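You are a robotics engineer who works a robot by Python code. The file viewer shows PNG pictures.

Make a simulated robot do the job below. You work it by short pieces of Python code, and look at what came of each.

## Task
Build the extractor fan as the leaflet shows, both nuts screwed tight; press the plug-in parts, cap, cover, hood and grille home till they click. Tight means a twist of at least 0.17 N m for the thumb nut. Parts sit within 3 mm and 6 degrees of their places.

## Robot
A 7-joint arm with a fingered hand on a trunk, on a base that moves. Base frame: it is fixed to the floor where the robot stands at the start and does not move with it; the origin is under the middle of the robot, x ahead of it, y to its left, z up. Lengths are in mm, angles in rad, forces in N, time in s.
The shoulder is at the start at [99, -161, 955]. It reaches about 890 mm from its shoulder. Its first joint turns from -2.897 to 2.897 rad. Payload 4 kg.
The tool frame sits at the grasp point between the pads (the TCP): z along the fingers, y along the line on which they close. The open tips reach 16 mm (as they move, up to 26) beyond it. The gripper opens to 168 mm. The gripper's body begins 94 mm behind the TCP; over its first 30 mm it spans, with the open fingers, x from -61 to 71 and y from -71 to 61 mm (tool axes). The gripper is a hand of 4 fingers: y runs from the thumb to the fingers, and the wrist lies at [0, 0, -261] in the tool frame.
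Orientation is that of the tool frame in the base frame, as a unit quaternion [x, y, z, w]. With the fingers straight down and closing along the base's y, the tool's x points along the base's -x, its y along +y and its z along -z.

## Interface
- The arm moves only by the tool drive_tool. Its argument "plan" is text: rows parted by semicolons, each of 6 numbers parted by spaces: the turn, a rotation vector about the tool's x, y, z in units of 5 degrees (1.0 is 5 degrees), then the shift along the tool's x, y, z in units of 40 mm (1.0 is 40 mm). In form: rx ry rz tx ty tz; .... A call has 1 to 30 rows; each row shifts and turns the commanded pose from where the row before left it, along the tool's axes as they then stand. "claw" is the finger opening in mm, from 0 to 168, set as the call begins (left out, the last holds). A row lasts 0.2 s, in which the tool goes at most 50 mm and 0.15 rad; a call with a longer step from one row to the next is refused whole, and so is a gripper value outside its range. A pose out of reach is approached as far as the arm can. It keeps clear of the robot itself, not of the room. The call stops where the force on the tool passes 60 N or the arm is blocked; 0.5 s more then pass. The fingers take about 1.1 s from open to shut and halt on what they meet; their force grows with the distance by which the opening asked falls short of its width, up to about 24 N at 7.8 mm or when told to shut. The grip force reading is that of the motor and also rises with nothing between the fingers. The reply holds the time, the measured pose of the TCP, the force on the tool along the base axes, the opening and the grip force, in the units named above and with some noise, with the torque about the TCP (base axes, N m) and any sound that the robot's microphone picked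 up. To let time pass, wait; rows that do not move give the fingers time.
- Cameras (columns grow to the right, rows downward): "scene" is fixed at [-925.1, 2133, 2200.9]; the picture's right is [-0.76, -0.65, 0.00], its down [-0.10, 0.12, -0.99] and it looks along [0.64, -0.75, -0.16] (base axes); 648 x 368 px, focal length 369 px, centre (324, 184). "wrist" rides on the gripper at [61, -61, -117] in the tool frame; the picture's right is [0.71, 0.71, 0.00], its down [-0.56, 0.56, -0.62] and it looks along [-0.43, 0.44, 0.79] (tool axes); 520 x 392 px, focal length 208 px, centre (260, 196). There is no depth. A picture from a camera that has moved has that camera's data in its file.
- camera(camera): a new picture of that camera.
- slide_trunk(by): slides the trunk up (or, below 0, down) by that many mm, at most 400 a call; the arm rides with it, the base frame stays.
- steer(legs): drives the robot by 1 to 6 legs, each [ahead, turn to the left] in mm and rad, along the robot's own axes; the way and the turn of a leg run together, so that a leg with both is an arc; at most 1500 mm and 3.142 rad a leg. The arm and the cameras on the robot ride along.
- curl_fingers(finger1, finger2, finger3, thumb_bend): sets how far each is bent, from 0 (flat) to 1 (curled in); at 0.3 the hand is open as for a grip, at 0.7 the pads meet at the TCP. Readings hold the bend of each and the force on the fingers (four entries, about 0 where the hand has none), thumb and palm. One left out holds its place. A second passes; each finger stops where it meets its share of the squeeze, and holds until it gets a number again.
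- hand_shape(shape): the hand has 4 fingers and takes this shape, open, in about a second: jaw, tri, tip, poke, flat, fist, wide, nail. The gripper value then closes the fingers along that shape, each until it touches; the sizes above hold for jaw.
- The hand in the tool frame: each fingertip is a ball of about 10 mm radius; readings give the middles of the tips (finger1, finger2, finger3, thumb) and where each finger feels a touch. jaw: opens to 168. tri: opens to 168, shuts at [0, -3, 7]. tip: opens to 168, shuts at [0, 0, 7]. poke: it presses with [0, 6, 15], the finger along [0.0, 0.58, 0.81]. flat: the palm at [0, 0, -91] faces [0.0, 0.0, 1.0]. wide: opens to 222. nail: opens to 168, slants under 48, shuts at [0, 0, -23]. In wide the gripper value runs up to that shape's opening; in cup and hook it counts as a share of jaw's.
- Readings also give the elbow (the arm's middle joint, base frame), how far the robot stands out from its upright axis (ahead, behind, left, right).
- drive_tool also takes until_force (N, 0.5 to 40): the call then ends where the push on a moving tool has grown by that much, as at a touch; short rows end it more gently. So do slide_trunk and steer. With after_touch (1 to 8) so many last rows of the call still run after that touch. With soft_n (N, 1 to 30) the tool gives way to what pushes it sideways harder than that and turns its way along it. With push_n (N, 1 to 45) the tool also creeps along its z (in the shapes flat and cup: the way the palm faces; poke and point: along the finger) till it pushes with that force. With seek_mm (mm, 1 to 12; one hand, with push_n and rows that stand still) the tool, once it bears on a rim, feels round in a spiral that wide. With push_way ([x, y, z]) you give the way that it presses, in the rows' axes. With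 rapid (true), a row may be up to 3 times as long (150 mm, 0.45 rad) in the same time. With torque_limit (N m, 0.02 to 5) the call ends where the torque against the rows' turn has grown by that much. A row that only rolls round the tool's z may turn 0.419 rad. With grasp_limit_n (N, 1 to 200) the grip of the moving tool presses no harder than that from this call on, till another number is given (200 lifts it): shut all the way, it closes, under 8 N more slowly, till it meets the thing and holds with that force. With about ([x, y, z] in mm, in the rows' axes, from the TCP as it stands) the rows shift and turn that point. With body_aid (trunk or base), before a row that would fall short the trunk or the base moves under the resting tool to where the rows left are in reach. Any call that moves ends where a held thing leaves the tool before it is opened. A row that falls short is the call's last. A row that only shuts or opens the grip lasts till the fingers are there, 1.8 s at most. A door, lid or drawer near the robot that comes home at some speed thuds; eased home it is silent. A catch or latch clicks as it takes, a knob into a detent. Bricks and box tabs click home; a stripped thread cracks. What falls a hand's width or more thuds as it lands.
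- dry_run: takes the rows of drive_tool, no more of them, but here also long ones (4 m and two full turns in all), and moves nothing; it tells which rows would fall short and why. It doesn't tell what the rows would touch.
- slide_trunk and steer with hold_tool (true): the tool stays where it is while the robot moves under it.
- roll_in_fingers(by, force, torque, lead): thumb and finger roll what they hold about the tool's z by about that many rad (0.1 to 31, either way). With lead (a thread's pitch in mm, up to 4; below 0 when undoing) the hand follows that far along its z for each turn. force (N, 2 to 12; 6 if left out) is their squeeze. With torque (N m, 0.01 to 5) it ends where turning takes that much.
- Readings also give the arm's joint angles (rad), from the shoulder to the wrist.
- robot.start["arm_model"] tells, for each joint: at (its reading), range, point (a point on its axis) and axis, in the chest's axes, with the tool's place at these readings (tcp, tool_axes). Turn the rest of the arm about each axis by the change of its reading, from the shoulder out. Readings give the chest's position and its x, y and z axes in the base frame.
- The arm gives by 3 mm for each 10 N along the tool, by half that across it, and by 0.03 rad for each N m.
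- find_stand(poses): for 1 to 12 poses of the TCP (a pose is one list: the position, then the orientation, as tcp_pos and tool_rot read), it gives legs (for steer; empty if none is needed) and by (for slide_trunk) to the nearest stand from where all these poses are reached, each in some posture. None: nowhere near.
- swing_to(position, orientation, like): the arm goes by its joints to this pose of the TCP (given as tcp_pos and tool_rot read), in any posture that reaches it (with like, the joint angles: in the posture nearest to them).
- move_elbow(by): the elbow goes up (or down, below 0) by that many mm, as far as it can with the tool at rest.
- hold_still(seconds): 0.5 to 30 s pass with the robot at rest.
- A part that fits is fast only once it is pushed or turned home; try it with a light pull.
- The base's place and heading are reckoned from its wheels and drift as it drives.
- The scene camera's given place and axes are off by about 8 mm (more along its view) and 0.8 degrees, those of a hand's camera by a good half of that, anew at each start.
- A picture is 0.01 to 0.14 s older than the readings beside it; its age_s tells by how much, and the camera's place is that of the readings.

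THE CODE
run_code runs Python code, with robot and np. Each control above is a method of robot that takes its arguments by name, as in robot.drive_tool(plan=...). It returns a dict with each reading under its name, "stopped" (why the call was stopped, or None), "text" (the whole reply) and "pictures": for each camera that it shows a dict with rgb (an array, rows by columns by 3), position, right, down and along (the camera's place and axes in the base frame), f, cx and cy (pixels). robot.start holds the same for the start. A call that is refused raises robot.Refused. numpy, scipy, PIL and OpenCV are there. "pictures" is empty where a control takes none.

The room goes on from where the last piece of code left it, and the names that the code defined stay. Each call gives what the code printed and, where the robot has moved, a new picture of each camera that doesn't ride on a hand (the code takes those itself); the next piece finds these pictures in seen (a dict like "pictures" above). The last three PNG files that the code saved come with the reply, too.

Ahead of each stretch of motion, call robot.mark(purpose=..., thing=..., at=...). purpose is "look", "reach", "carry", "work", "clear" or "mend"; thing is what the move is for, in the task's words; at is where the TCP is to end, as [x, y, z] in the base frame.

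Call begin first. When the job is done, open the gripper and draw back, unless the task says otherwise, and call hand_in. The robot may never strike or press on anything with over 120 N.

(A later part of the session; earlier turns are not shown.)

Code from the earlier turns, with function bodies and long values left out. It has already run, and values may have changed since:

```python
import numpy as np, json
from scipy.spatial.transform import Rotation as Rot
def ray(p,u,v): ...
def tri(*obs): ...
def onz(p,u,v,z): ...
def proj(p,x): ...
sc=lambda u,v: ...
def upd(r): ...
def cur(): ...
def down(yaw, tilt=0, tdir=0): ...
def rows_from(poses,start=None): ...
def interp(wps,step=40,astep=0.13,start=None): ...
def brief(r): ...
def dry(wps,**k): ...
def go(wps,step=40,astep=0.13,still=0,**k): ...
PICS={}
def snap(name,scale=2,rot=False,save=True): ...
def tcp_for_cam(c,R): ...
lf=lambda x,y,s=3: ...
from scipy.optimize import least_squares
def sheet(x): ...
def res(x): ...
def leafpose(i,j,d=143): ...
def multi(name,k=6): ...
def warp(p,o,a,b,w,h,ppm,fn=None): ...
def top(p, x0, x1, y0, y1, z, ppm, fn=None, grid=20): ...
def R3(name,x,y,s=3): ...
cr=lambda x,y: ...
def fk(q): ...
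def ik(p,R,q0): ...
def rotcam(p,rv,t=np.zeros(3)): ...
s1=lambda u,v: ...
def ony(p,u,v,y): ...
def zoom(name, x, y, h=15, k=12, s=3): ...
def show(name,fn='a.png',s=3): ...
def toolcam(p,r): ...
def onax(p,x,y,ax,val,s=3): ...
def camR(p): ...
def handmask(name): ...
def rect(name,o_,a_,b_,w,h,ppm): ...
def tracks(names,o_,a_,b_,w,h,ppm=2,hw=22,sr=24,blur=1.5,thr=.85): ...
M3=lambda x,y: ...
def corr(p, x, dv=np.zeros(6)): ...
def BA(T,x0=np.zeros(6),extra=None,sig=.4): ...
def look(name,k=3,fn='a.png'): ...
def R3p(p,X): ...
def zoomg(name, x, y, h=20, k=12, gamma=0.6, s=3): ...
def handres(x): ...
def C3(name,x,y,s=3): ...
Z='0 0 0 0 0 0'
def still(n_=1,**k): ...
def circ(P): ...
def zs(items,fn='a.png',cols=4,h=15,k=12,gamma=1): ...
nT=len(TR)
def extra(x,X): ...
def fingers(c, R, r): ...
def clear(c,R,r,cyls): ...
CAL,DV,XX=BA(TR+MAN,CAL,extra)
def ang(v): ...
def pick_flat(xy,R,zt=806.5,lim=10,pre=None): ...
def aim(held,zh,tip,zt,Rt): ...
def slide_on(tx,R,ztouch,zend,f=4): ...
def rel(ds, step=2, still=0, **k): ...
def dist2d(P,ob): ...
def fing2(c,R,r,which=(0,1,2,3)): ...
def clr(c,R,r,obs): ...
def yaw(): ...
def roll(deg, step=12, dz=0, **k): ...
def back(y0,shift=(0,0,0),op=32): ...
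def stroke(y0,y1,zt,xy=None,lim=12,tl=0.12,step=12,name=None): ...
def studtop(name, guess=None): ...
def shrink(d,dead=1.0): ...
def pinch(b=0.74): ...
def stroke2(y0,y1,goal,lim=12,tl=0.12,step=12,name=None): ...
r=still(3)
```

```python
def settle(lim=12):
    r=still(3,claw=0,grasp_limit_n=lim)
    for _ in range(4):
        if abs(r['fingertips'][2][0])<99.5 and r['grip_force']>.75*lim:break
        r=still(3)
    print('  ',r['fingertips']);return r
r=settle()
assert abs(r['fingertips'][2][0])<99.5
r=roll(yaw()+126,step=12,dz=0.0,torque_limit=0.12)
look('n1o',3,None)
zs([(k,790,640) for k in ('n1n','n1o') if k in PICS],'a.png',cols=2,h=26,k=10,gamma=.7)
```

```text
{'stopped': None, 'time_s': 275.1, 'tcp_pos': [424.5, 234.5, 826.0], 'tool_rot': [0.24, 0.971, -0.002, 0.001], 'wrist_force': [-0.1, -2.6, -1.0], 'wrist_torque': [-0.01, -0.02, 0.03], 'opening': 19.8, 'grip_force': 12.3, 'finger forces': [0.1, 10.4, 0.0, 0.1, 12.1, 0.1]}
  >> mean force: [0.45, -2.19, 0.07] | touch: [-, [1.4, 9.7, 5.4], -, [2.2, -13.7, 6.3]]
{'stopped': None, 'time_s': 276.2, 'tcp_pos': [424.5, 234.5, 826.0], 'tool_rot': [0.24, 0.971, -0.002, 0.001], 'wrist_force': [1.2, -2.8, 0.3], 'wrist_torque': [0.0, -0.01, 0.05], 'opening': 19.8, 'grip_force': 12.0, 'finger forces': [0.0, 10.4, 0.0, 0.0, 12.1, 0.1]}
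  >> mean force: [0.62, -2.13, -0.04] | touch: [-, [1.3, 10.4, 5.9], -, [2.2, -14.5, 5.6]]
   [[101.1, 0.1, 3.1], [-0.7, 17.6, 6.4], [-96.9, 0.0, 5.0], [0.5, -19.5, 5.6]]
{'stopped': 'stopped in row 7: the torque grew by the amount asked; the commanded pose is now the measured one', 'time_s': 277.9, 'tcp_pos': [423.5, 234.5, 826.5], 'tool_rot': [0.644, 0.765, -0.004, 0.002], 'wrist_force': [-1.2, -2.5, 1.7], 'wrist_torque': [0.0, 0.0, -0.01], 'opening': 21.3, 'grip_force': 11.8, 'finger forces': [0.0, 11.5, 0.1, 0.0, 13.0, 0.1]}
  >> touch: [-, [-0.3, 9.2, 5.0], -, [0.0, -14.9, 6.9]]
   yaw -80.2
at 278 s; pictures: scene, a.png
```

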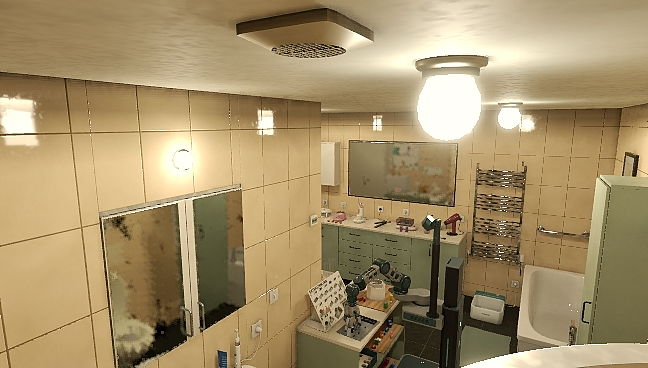

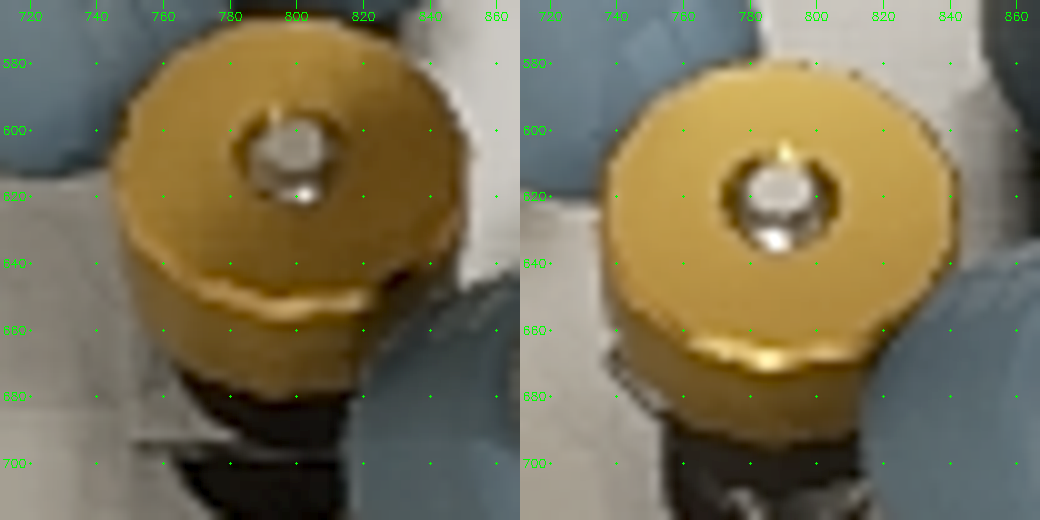

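```python
show('n1o')
PC={'NL':onz(*C3('s2a',624,1155),786),'FL':onz(*C3('s2a',636,552),786),'NR':XX[nT+19],'stripNR':XX[nT+20],'stud':np.array([425.7,236,828.3])}
print(PC)
for k in ('n1e','n1f','n1m','n1o'):
    pc=corr(PICS[k],CAL);print(k,{nm:R3p(pc,X).tolist() for nm,X in PC.items()})
print('n1e NL',onz(*C3('n1e',512,1129),786),'n1f FL',onz(*C3('n1f',514,1143),786),'n1m FL',onz(*C3('n1m',483,588),786),'n1m NR',onz(*C3('n1m',1510,549),786),onz(*C3('n1m',1466,515),796))
```

```text
{'NL': array([320. , 263.2, 786. ]), 'FL': array([503.7, 313.2, 786. ]), 'NR': array([395.30426285, -17.22559622, 786.03550697]), 'stripNR': array([407.813405  ,   1.16407468, 796.14859678]), 'stud': array([425.7, 236. , 828.3])}
n1e {'NL': [510.0, 1127.0], 'FL': [644.0, 468.0], 'NR': [2015.0, 1141.0], 'stripNR': [1918.0, 1030.0], 'stud': [787.0, 606.0]}
n1f {'NL': [1158.0, 726.0], 'FL': [494.0, 1148.0], 'NR': [728.0, 303.0], 'stripNR': [709.0, 303.0], 'stud': [786.0, 636.0]}
n1m {'NL': [923.0, 1213.0], 'FL': [445.0, 610.0], 'NR': [1398.0, 469.0], 'stripNR': [1356.0, 445.0], 'stud': [775.0, 613.0]}
n1o {'NL': [975.0, 1189.0], 'FL': [414.0, 628.0], 'NR': [1336.0, 426.0], 'stripNR': [1298.0, 405.0], 'stud': [772.0, 601.0]}
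n1e NL [319.8 262.6 786. ] n1f FL [499.8 313.4 786. ] n1m FL [506.9 300.5 786. ] n1m NR [353.3 -10.3 786. ] [368.3   3.6 796. ]
at 278 s; pictures: a.png
```

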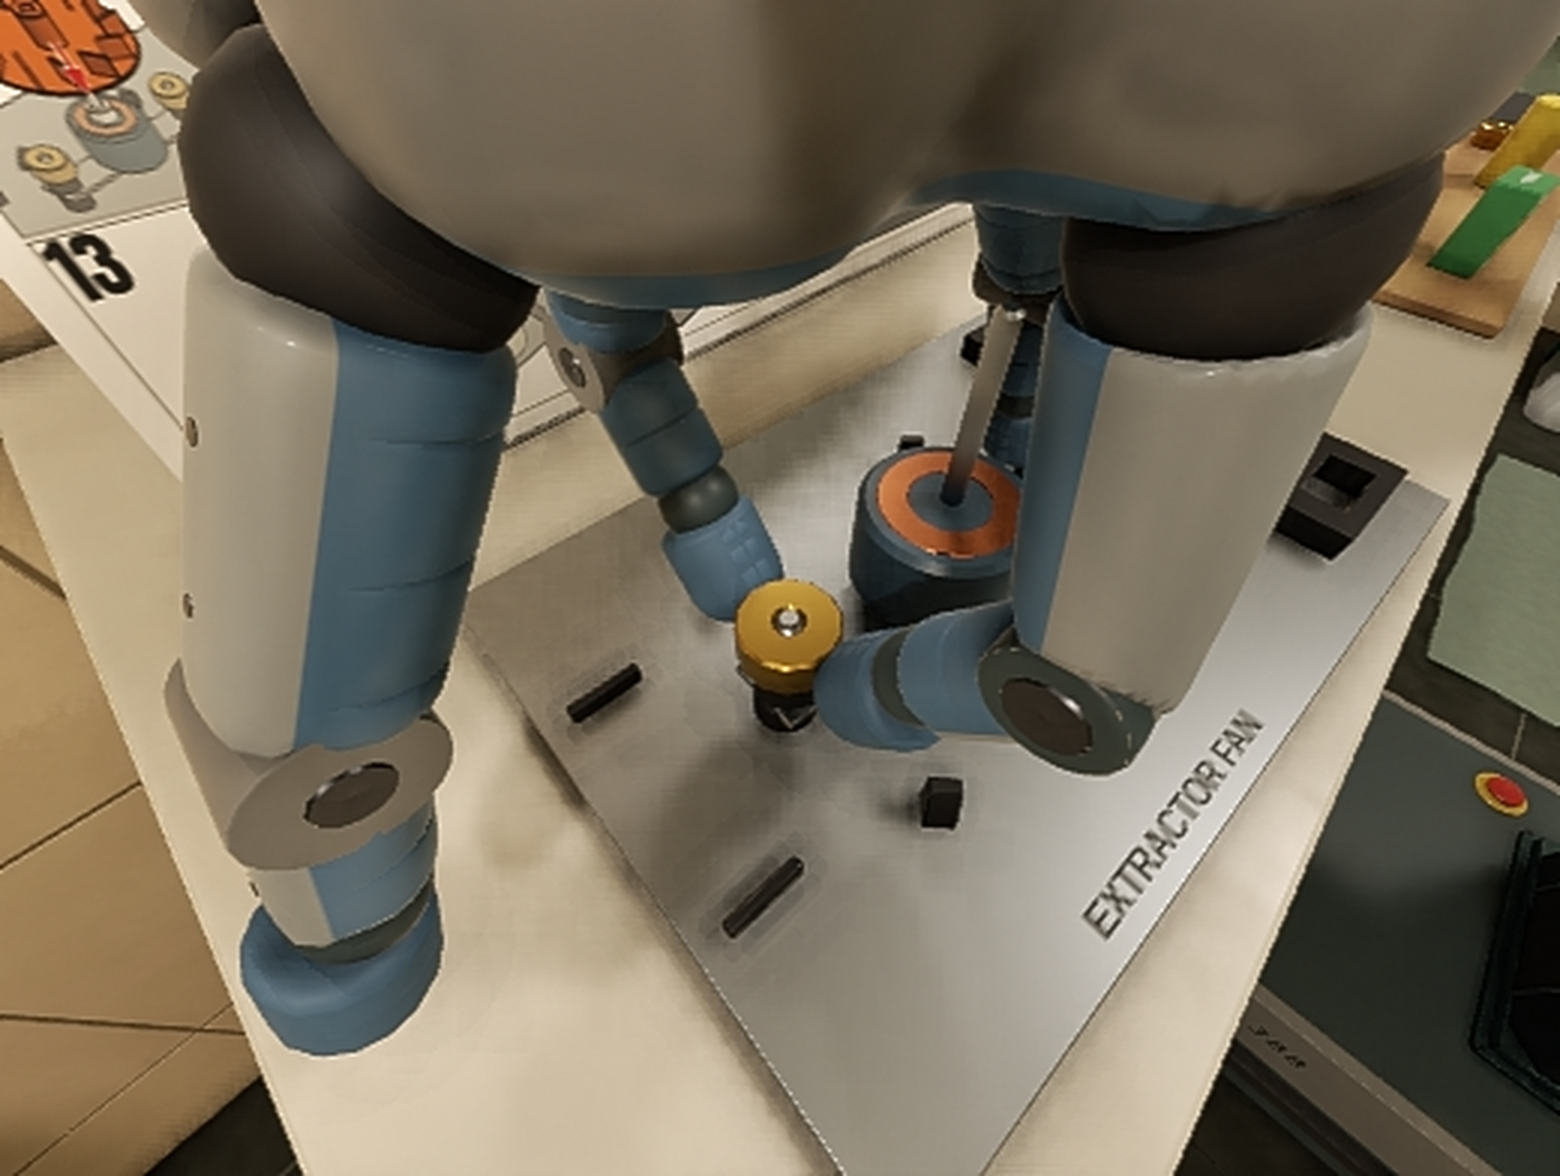

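```python
P0=np.array([449.5,148.0]);Y0=15.1
def toP(X):
    a_=np.radians(Y0);d=np.array(X[:2])-P0;return np.array([d@[np.cos(a_),np.sin(a_)],d@[-np.sin(a_),np.cos(a_)],X[2]])
PF={k:toP(v) for k,v in PC.items()};PF['studR']=toP([454.9,128.9,828.3]);PF['stripNL']=toP(XX[nT+21]);PF['FR']=np.array([95.2,-145.1,786]);PF['shaft']=np.array([0.1,35.6,881.])
print({k:v.round(1).tolist() for k,v in PF.items()})
PL=np.array([449.5,148.0,15.1])
def W(pq,pl=None):
    pl=PL if pl is None else pl;a_=np.radians(pl[2])
    return np.array([pl[0]+pq[0]*np.cos(a_)-pq[1]*np.sin(a_),pl[1]+pq[0]*np.sin(a_)+pq[1]*np.cos(a_),pq[2] if len(pq)>2 else 0])
def fitplate(name,obs,setit=True):
    global PL
    pc=corr(PICS[name],CAL)
    f=least_squares(lambda x:np.concatenate([proj(pc,W(PF[k],x))-M3(*uv) for k,uv in obs.items()]),PL)
    print('plate',f.x.round(2),'res px',f.fun.round(1))
    if setit:PL=f.x
    return f.x
fitplate('n1o',{'NR':(1448,501),'stripNR':(1409,473),'stud':(789,618),'FL':(463,596)})
print(W(PF['stud']),W(PF['studR']),W(PF['NR']))
```

```text
{'NL': [-95.0, 145.0, 786.0], 'FL': [95.4, 145.4, 786.0], 'NR': [-95.4, -145.4, 786.0], 'stripNR': [-78.5, -130.9, 796.1], 'stud': [-0.1, 91.2, 828.3], 'studR': [0.2, -19.8, 828.3], 'stripNL': [-78.5, -81.0, 795.5], 'FR': [95.2, -145.1, 786.0], 'shaft': [0.1, 35.6, 881.0]}
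plate [429.52 144.28   6.12] res px [-1.7  0.9 -0.2  0.8 -0.5  0.6  2.3  0.1]
[419.75697722 234.91773798 828.3       ] [431.87287057 124.57166814 828.3       ] [350.18790134 -10.45391299 786.03550697]
at 278 s; pictures: none, as the robot has not moved
```

```python
r=still(2,claw=33,grasp_limit_n=200);print(r['fingertips'])
c,_=cur();d=shrink(np.array([420.2,235,827.5])-c,1.2);d[2]=0;print(d)
r=back(-36,d,33)
look('n1p',2,None);print(studtop(''))
r=pinch(0.8)
zs([('n1p',790,630)],'a.png',cols=1,h=26,k=10,gamma=.7)
```

```text
{'stopped': None, 'time_s': 279.4, 'tcp_pos': [424.9, 234.2, 826.6], 'tool_rot': [0.647, 0.763, -0.004, 0.002], 'wrist_force': [0.8, -0.3, 0.3], 'wrist_torque': [-0.02, 0.02, 0.01], 'opening': 31.5, 'grip_force': 0.0, 'finger forces': [0.0, 0.0, 0.0, 0.0, 0.1, 0.0]}
  >> mean force: [-0.7, -0.58, 0.36]
[[119.5, -0.1, -8.5], [0.0, 25.0, 6.3], [-121.4, -0.4, -10.6], [0.0, -26.1, 6.7]]
[-3.5170146   0.59864078  0.        ]
{'stopped': None, 'time_s': 280.7, 'tcp_pos': [421.5, 234.5, 826.2], 'tool_rot': [0.309, 0.951, -0.006, 0.001], 'wrist_force': [-0.6, 0.5, 0.2], 'wrist_torque': [0.03, 0.07, 0.02], 'opening': 32.7, 'grip_force': 0.1, 'finger forces': [0.0, 0.0, 0.0, 0.0, 0.0, 0.0]}
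[788. 601.]
{'stopped': None, 'time_s': 281.9, 'tcp_pos': [420.9, 231.9, 825.0], 'tool_rot': [0.312, 0.95, -0.006, 0.0], 'wrist_force': [-1.6, -6.6, 1.0], 'wrist_torque': [-0.03, -0.03, 0.0], 'opening': 116.9, 'grip_force': 14.3, 'finger forces': [0.1, 11.1, 0.1, 0.1, 17.3, 0.0]}
  >> mean force: [-1.19, -2.78, 0.13] | touch: [-, [2.4, 16.0, 6.4], -, [1.8, -8.7, 5.7]]
   [[129.3, 0.1, -17.0], [-0.2, 22.1, 6.8], [-125.0, 0.5, -14.8], [0.0, -15.0, 6.2]]
at 282 s; pictures: scene, a.png
```

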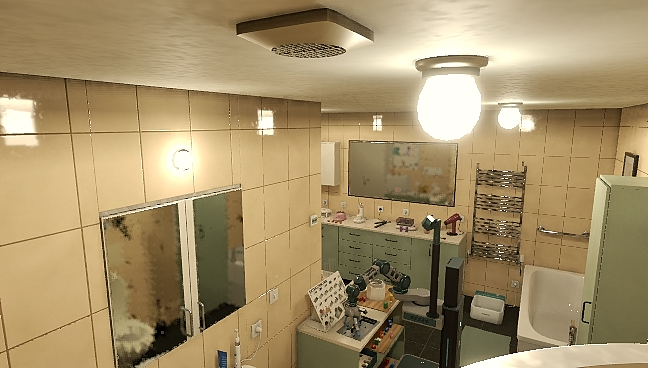

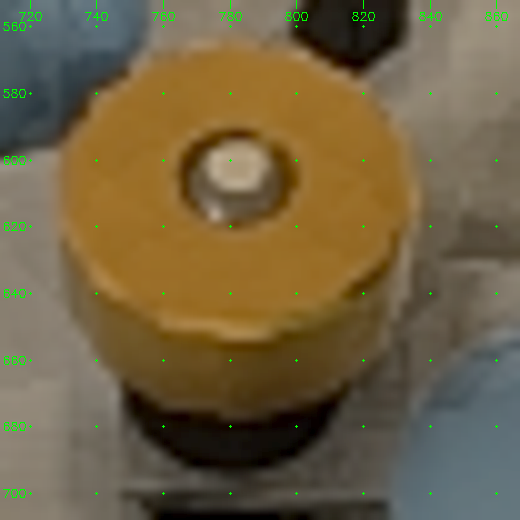

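```python
r=upd(robot.drive_tool(plan='0 0 0 0 -0.05 0;'+Z+';'+Z));brief(r)
import re
def touches(r):
    m=re.search(r'touch: (\[.*\])',r['text']);return eval(m.group(1).replace('[-,','[None,').replace(' -,',' None,').replace(' -]',' None]')) if m else None
print(r.get('touch'))
```

```text
{'stopped': None, 'time_s': 282.6, 'tcp_pos': [420.7, 231.6, 825.2], 'tool_rot': [0.312, 0.95, -0.005, 0.0], 'wrist_force': [-0.3, -3.8, 0.6], 'wrist_torque': [0.04, -0.03, 0.01], 'opening': 116.8, 'grip_force': 13.2, 'finger forces': [0.0, 11.7, 0.1, 0.0, 15.7, 0.1]}
  >> mean force: [-0.91, -4.37, -0.11] | touch: [-, [2.1, 16.4, 5.8], -, [1.5, -7.7, 7.1]]
[None, [2.1, 16.4, 5.8], None, [1.5, -7.7, 7.1]]
at 283 s; pictures: scene
```

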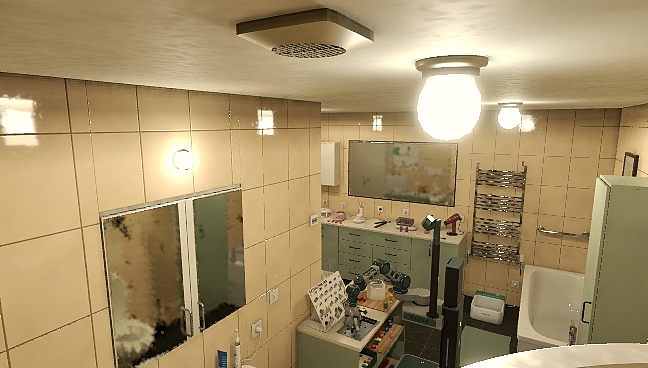

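```python
r=upd(robot.drive_tool(plan='0 0 0 -0.025 -0.045 0;'+Z));brief(r)
r=roll(yaw()+134,step=12,dz=0.0,torque_limit=0.12,about=[2,4,0]);print(r['fingertips'])
look('n1q',3,'b.png')
zs([(k,790,630) for k in ('n1p','n1q') if k in PICS],'a.png',cols=2,h=26,k=10,gamma=.7)
```

```text
{'stopped': None, 'time_s': 283.1, 'tcp_pos': [419.6, 229.5, 825.0], 'tool_rot': [0.311, 0.95, -0.003, 0.0], 'wrist_force': [0.1, -0.5, -0.3], 'wrist_torque': [0.07, -0.04, 0.01], 'opening': 116.6, 'grip_force': 12.8, 'finger forces': [0.0, 12.2, 0.1, 0.0, 13.1, 0.0]}
  >> touch: [-, [1.4, 17.3, 5.9], -, [1.9, -6.1, 6.4]]
{'stopped': None, 'time_s': 285.3, 'tcp_pos': [415.6, 237.7, 825.4], 'tool_rot': [0.921, 0.39, -0.004, 0.003], 'wrist_force': [-3.8, 1.2, -0.2], 'wrist_torque': [-0.08, 0.01, 0.01], 'opening': 116.6, 'grip_force': 12.3, 'finger forces': [0.0, 10.8, 0.0, 0.0, 13.7, 0.1]}
  >> touch: [-, [1.6, 17.0, 6.1], -, [1.9, -7.2, 5.6]]
   yaw -134.1
[[129.3, 0.1, -17.0], [0.2, 23.1, 5.9], [-125.0, 0.5, -14.8], [-0.3, -13.9, 6.1]]
at 285 s; pictures: scene, b.png, a.png
```

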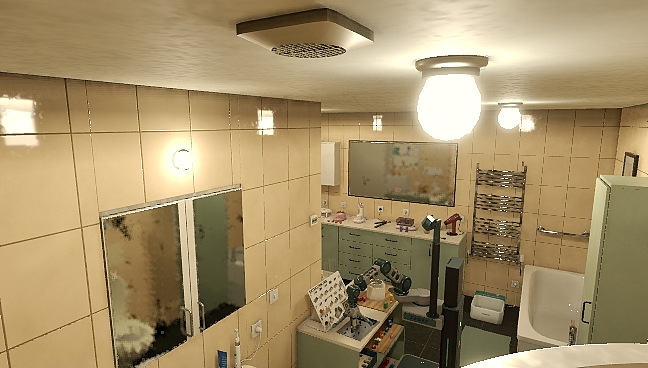

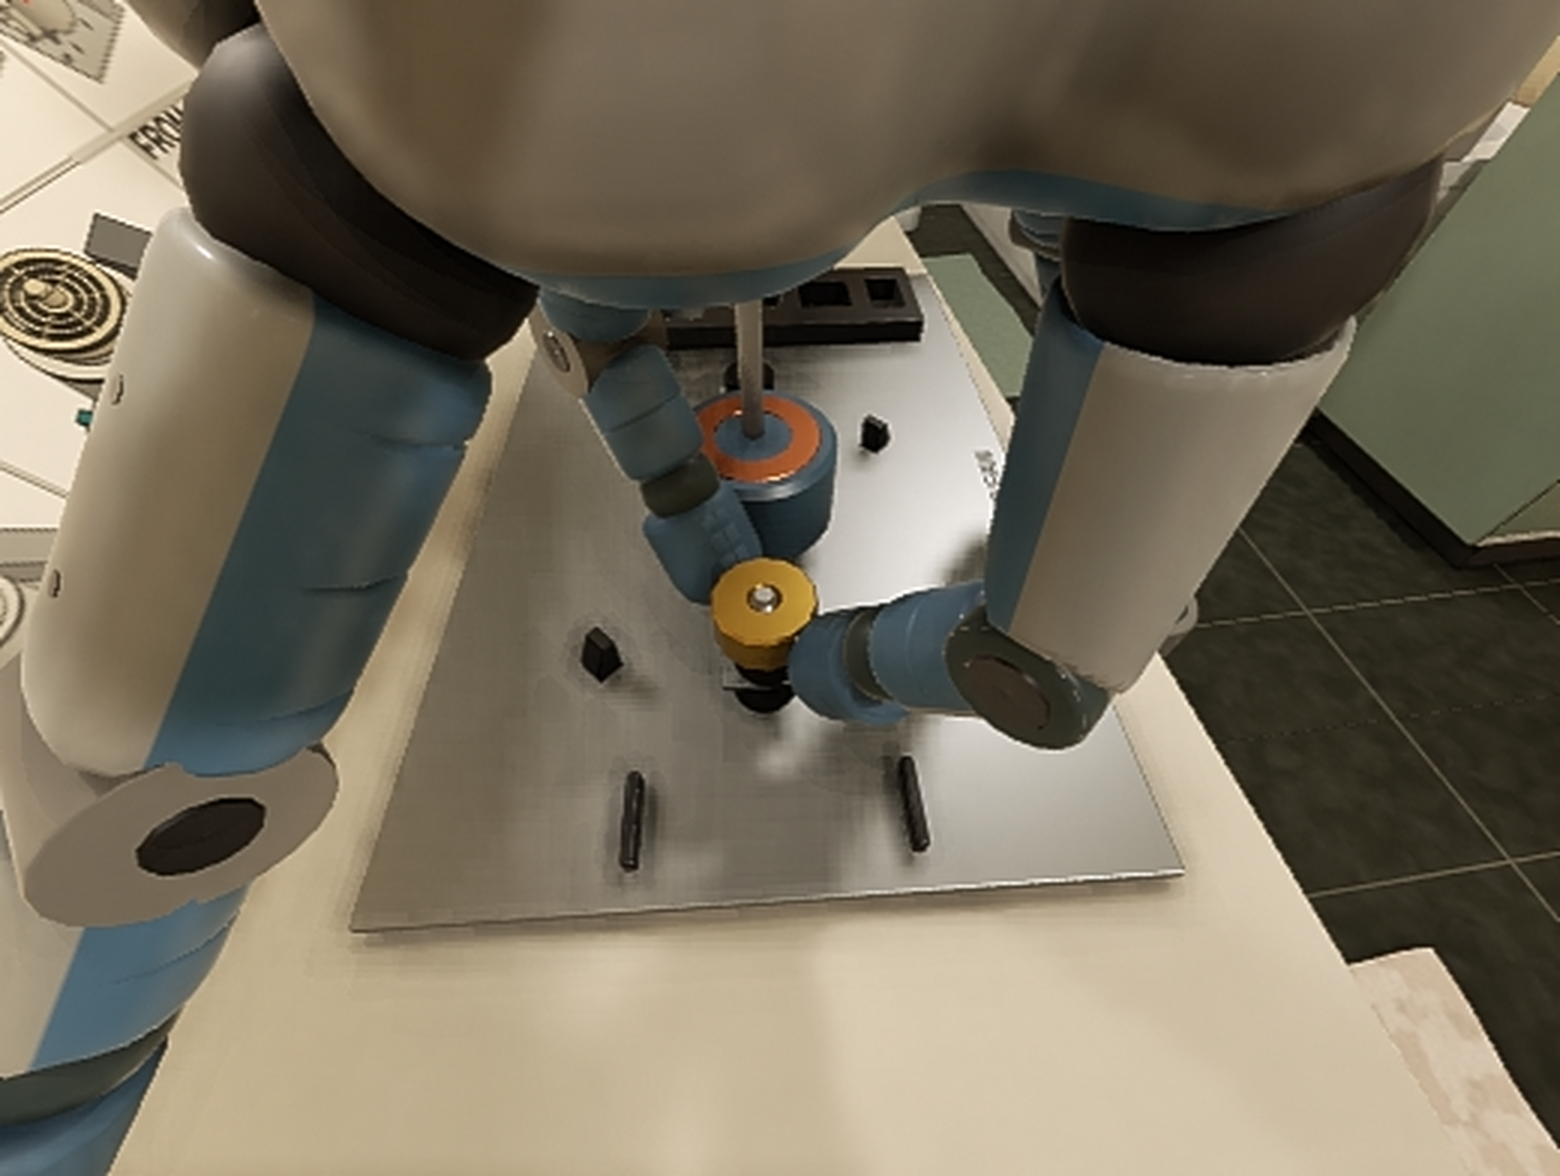

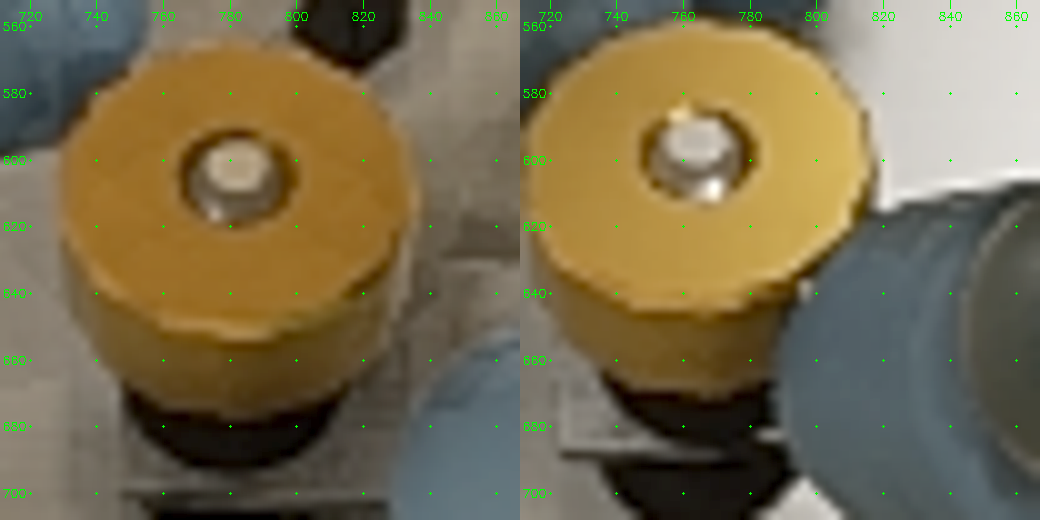

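```python
fitplate('n1q',{'FL':(353,931),'NL':(1184,874),'stud':(764,594),'stripNL':(921,322)})
def stroke3(key,zt,sgn,lim=32,tl=0.12,step=12,name=None,b=0.76):
    th=PL[2]+90*sgn   # direction from the stud to the motor
    th=(th+180)%360-180
    y0,y1=YM+50,YM-50
    c,_=cur();d=shrink(np.r_[W(PF[key])[:2],zt]-c,1.0);d[2]=np.sign(d[2])*max(abs(d[2])-1,0)
    _,R=cur();deg=y0-yaw();m=int(np.ceil(abs(deg)/20));rows=[Z]
    for i in range(m):
        rows.append('0 0 %.4f %.4f %.4f %.4f'%(-deg/m/5,*(R.inv().apply(d/m)/40)));R=R*Rot.from_rotvec([0,0,-np.radians(deg/m)])
    r=upd(robot.drive_tool(plan=';'.join(rows),claw=33,grasp_limit_n=lim));brief(r)
    if max(r['finger forces'])>3: raise RuntimeError('touch')
    r=pinch(b);t=r['touch']
    if t[1] is None or t[3] is None: raise RuntimeError('no pinch')
    ey=(t[1][1]+t[3][1])/2;ex=(t[1][0]+t[3][0])/2
    if abs(r['fingertips'][2][0])<120: raise RuntimeError('finger 3 not spread')
    r=roll(yaw()-y1,step=step,dz=0.2,torque_limit=tl,about=[round(ex,1),round(ey,1),0])
    if name: look(name,3,None)
    return r
YM=PL[2]-90
r=stroke3('stud',826.5,-1,name='n1r')
zs([(k,790,630) for k in ('n1q','n1r') if k in PICS],'a.png',cols=2,h=26,k=10,gamma=.7)
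```

```text
plate [425.86 144.97   4.95] res px [ 1.5  0.3 -0.5  1.6 -0.7 -1.1 -0.9 -0.6]
{'stopped': None, 'time_s': 286.9, 'tcp_pos': [417.6, 235.3, 827.1], 'tool_rot': [0.298, 0.955, -0.004, 0.002], 'wrist_force': [0.6, -0.3, -0.1], 'wrist_torque': [0.02, -0.03, 0.0], 'opening': 33.5, 'grip_force': 0.1, 'finger forces': [0.0, 0.0, 0.0, 0.0, 0.1, 0.0]}
{'stopped': None, 'time_s': 287.8, 'tcp_pos': [416.4, 234.3, 827.4], 'tool_rot': [0.301, 0.954, -0.005, 0.001], 'wrist_force': [-2.9, -4.2, 1.6], 'wrist_torque': [-0.03, 0.02, -0.01], 'opening': 109.7, 'grip_force': 10.8, 'finger forces': [0.1, 8.6, 0.0, 0.1, 13.1, 0.0]}
  >> mean force: [-1.02, -1.74, 0.76] | touch: [-, [-0.9, 16.4, 7.9], -, [-0.7, -9.1, 7.4]]
   [[122.0, -0.1, -11.8], [-0.2, 22.1, 8.0], [-125.9, -0.2, -13.8], [0.1, -15.3, 8.3]]
{'stopped': None, 'time_s': 290.1, 'tcp_pos': [418.6, 241.5, 827.5], 'tool_rot': [0.924, 0.382, -0.002, 0.004], 'wrist_force': [-2.2, 3.3, 0.0], 'wrist_torque': [0.02, -0.05, -0.01], 'opening': 109.0, 'grip_force': 9.9, 'finger forces': [0.0, 8.8, 0.0, 0.1, 11.6, 0.0]}
  >> touch: [-, [-0.7, 16.3, 8.5], -, [-2.0, -8.0, 7.7]]
   yaw -135.1
at 290 s; pictures: scene, a.png
```

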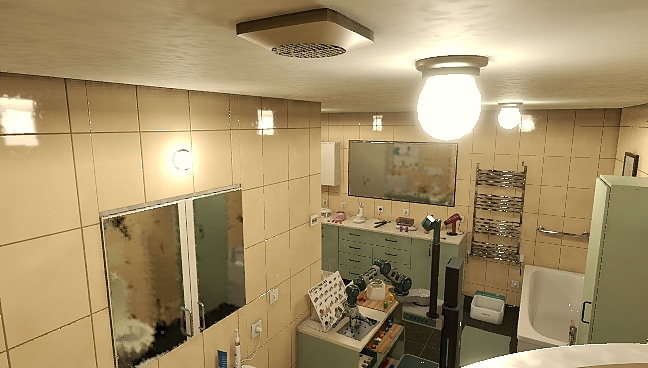

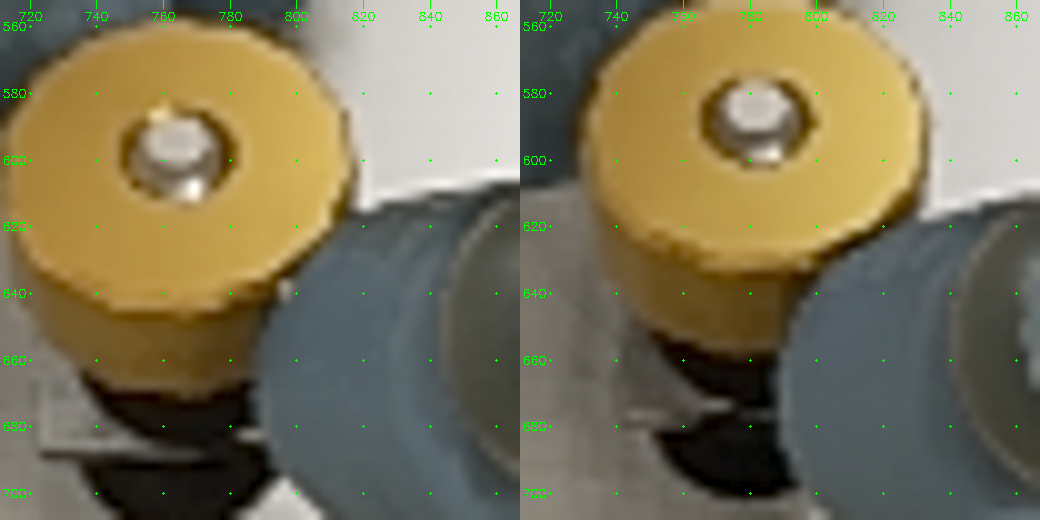

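```python
def pinch(b=0.74,bt=None):
    r=upd(robot.curl_fingers(finger1=0.04,finger3=0.04,finger2=b,thumb_bend=bt or b-0.06));brief(r);print('  ',r['fingertips']);return r
for nm in ('n1s','n1t'):
    r=stroke3('stud',826,-1,name=nm,b=0.74)
    if r['stopped']:break
show(nm,'b.png')
zs([(k,790,630) for k in ('n1r','n1s','n1t') if k in PICS],'a.png',cols=3,h=26,k=10,gamma=.7)
```

```text
{'stopped': None, 'time_s': 292.0, 'tcp_pos': [418.5, 236.2, 826.7], 'tool_rot': [0.299, 0.954, -0.002, 0.0], 'wrist_force': [-0.3, 0.5, 0.8], 'wrist_torque': [0.0, 0.0, 0.04], 'opening': 32.5, 'grip_force': 0.1, 'finger forces': [0.0, 0.0, 0.1, 0.1, 0.0, 0.0]}
{'stopped': None, 'time_s': 293.3, 'tcp_pos': [417.3, 233.9, 824.9], 'tool_rot': [0.3, 0.954, -0.006, 0.001], 'wrist_force': [-4.1, -4.7, -0.7], 'wrist_torque': [0.02, -0.04, 0.01], 'opening': 116.8, 'grip_force': 11.8, 'finger forces': [0.0, 8.7, 0.1, 0.0, 14.9, 0.0]}
  >> mean force: [-1.53, -2.29, 0.68] | touch: [-, [0.2, 16.4, 9.5], -, [0.4, -7.8, 7.1]]
   [[128.8, 0.1, -18.2], [0.4, 22.6, 9.1], [-128.9, 0.1, -17.5], [0.0, -14.8, 7.4]]
{'stopped': None, 'time_s': 295.6, 'tcp_pos': [416.6, 241.5, 825.5], 'tool_rot': [0.925, 0.38, -0.001, 0.006], 'wrist_force': [-1.3, -1.4, -0.1], 'wrist_torque': [-0.12, -0.06, 0.01], 'opening': 116.5, 'grip_force': 10.5, 'finger forces': [0.0, 10.5, 0.0, 0.0, 10.3, 0.0]}
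  >> touch: [-, [-0.2, 17.4, 10.0], -, [0.4, -5.7, 6.0]]
   yaw -135.3
{'stopped': None, 'time_s': 297.4, 'tcp_pos': [419.5, 238.8, 825.7], 'tool_rot': [0.298, 0.955, -0.006, 0.0], 'wrist_force': [0.1, 0.3, -0.4], 'wrist_torque': [-0.02, 0.01, -0.02], 'opening': 33.0, 'grip_force': 0.0, 'finger forces': [0.1, 0.0, 0.0, 0.1, 0.0, 0.0]}
{'stopped': None, 'time_s': 298.5, 'tcp_pos': [415.1, 236.2, 824.6], 'tool_rot': [0.299, 0.954, -0.009, 0.0], 'wrist_force': [-5.2, -6.7, 0.8], 'wrist_torque': [0.03, 0.01, 0.03], 'opening': 113.1, 'grip_force': 12.0, 'finger forces': [0.0, 7.7, 0.1, 0.0, 16.7, 0.0]}
  >> mean force: [-2.12, -2.85, 1.01] | touch: [-, [-1.9, 16.3, 9.2], -, [-1.3, -7.5, 7.6]]
   [[124.8, -0.1, -14.4], [-0.6, 22.0, 9.0], [-127.1, -0.8, -16.3], [0.7, -14.9, 7.5]]
{'stopped': None, 'time_s': 300.8, 'tcp_pos': [419.8, 244.6, 825.7], 'tool_rot': [0.925, 0.381, -0.003, 0.006], 'wrist_force': [-1.3, 1.3, -0.2], 'wrist_torque': [-0.02, -0.06, -0.02], 'opening': 112.7, 'grip_force': 9.9, 'finger forces': [0.1, 8.7, 0.1, 0.0, 10.9, 0.1]}
  >> touch: [-, [-2.6, 18.6, 10.1], -, [-1.3, -4.6, 6.2]]
   yaw -135.2
at 301 s; pictures: scene, b.png, a.png
```

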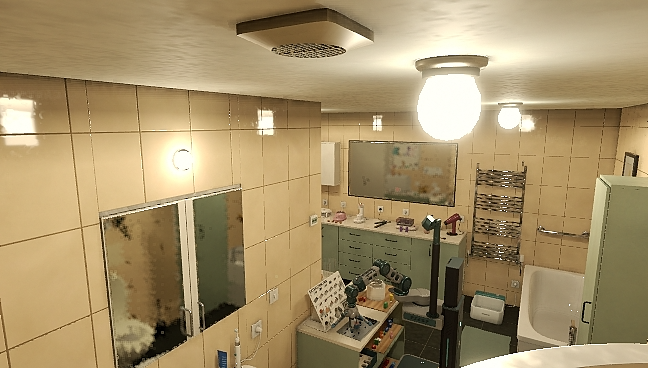

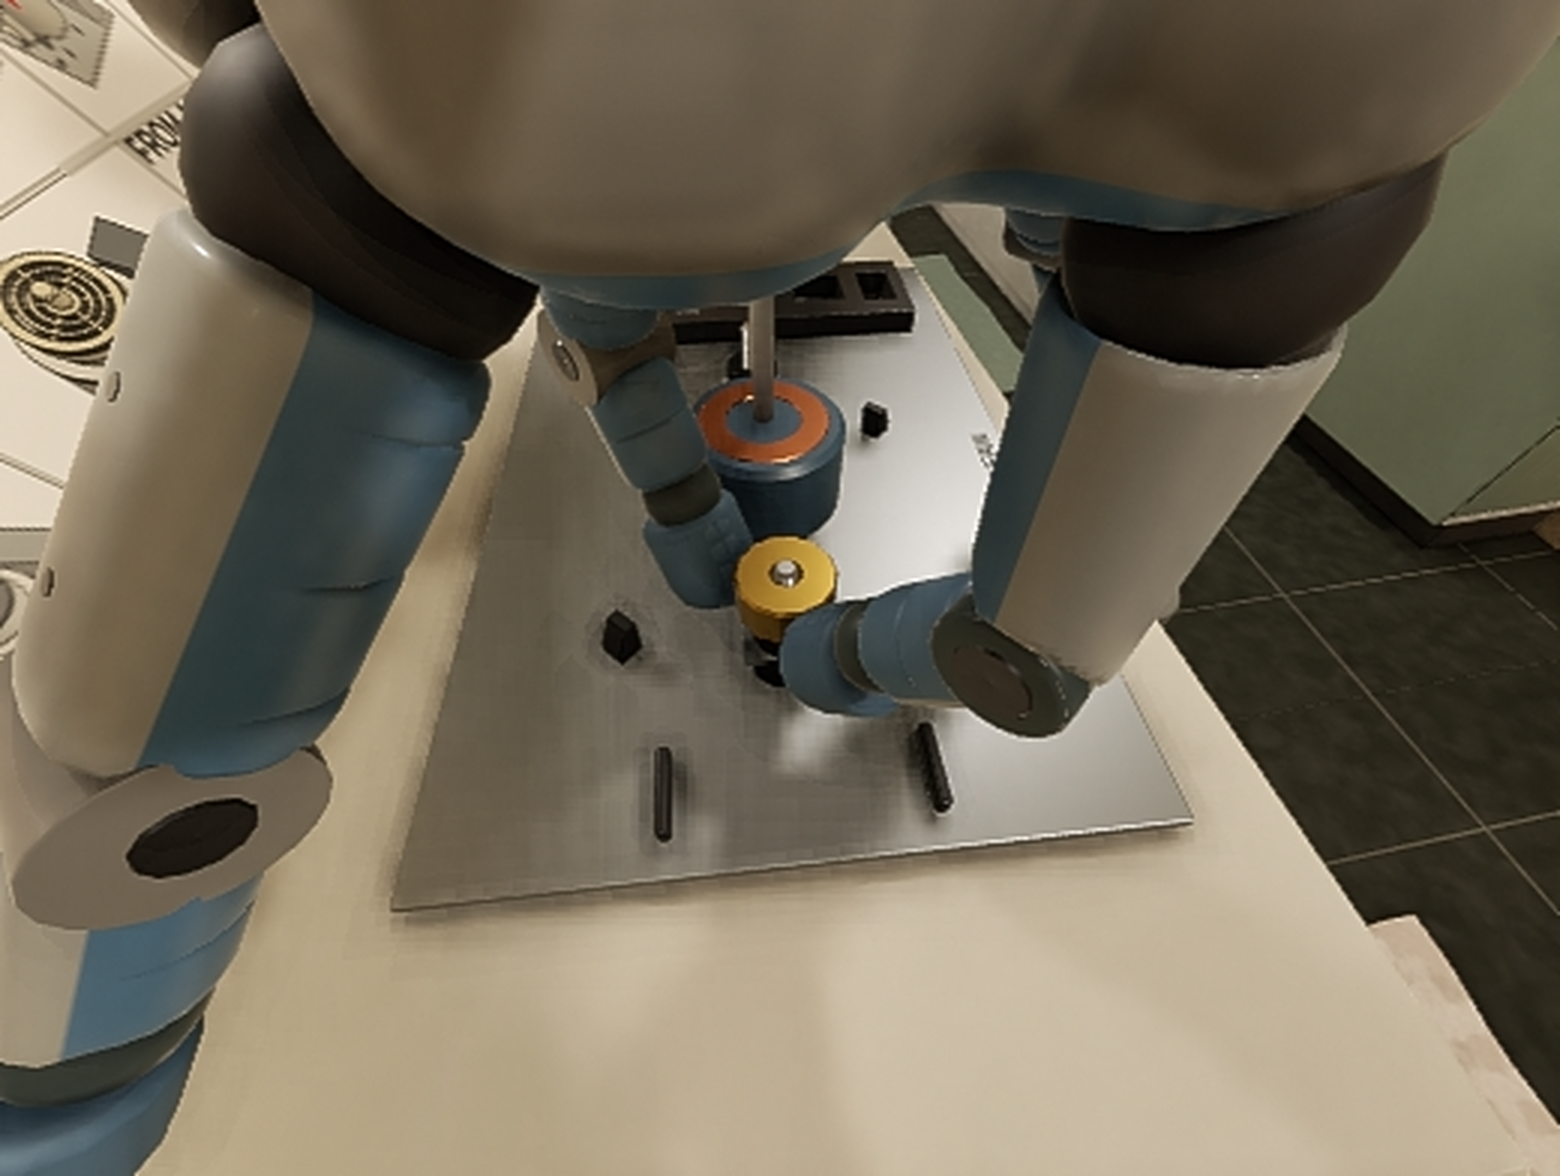

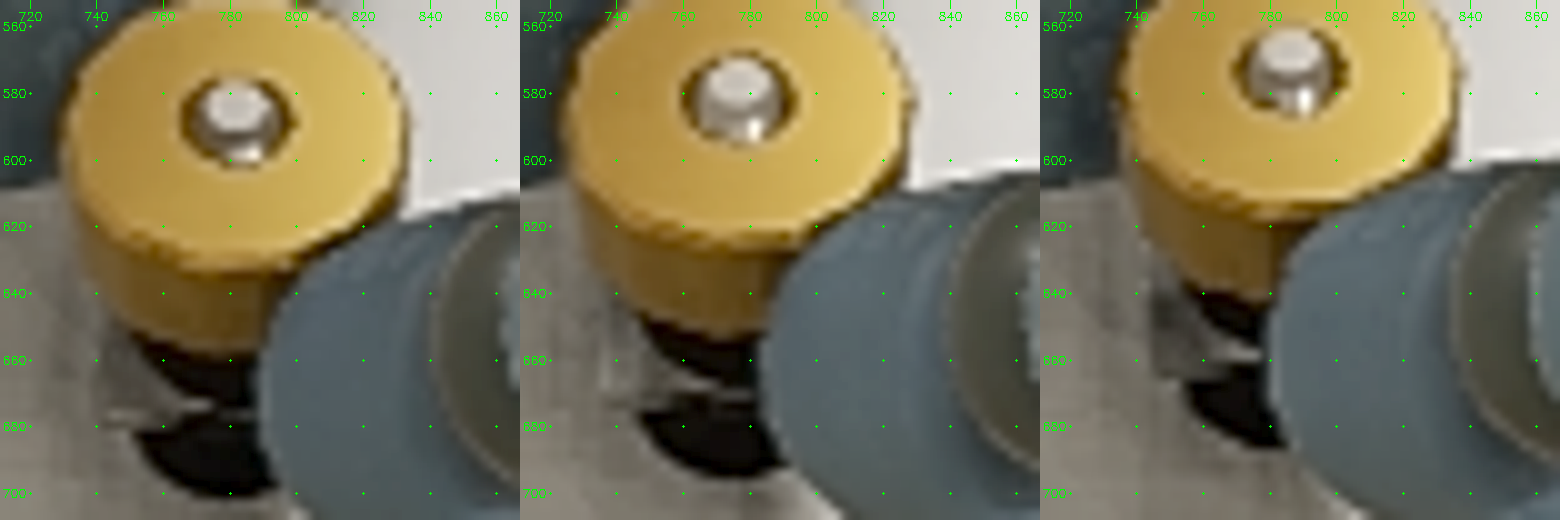

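```python
fitplate('n1t',{'FL':(391,910),'NL':(1193,823),'stud':(786,567),'stripNL':(913,313)})
print(W(PF['stud']),W(PF['NR']))
YM=PL[2]-90
def pinch(b=0.74,bt=0.658):
    r=upd(robot.curl_fingers(finger1=0.04,finger3=0.04,finger2=b,thumb_bend=bt));brief(r);print('  ',r['fingertips']);return r
r=stroke3('stud',826,-1,name='n1u',b=0.74,lim=40)
show('n1u','b.png')
zs([(k,790,630) for k in ('n1t','n1u') if k in PICS],'a.png',cols=2,h=26,k=10,gamma=.7)
```

```text
plate [429.73 145.5    6.22] res px [ 1.1  0.1 -0.7  1.4  0.  -1.1 -1.   0.3]
[419.80975272 236.12338064 828.3       ] [350.66882603  -9.3692581  786.03550697]
{'stopped': None, 'time_s': 302.5, 'tcp_pos': [420.6, 238.2, 825.3], 'tool_rot': [0.287, 0.958, -0.002, 0.002], 'wrist_force': [0.0, 0.1, -0.1], 'wrist_torque': [0.02, -0.01, 0.0], 'opening': 32.5, 'grip_force': 0.2, 'finger forces': [0.0, 0.1, 0.1, 0.0, 0.0, 0.0]}
{'stopped': None, 'time_s': 303.8, 'tcp_pos': [420.6, 238.5, 825.3], 'tool_rot': [0.288, 0.958, -0.003, 0.001], 'wrist_force': [0.8, 1.5, -0.3], 'wrist_torque': [0.07, -0.05, 0.06], 'opening': 113.9, 'grip_force': 5.9, 'finger forces': [0.0, 6.8, 0.0, 0.0, 5.8, 0.0]}
  >> mean force: [0.29, 0.5, 0.32] | touch: [-, [-1.5, 10.6, 7.8], -, [0.3, -13.4, 7.1]]
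   [[125.7, -0.4, -14.5], [0.3, 18.0, 7.4], [-128.2, -0.1, -17.4], [-0.2, -20.0, 7.1]]
{'stopped': None, 'time_s': 306.3, 'tcp_pos': [422.3, 235.1, 825.3], 'tool_rot': [0.921, 0.39, -0.006, 0.004], 'wrist_force': [1.1, -0.4, 0.4], 'wrist_torque': [-0.04, -0.02, 0.04], 'opening': 113.9, 'grip_force': 6.1, 'finger forces': [0.0, 6.1, 0.0, 0.1, 5.8, 0.0]}
  >> touch: [-, [-0.3, 11.2, 7.9], -, [1.3, -13.2, 6.7]]
   yaw -134.1
at 306 s; pictures: scene, b.png, a.png
```

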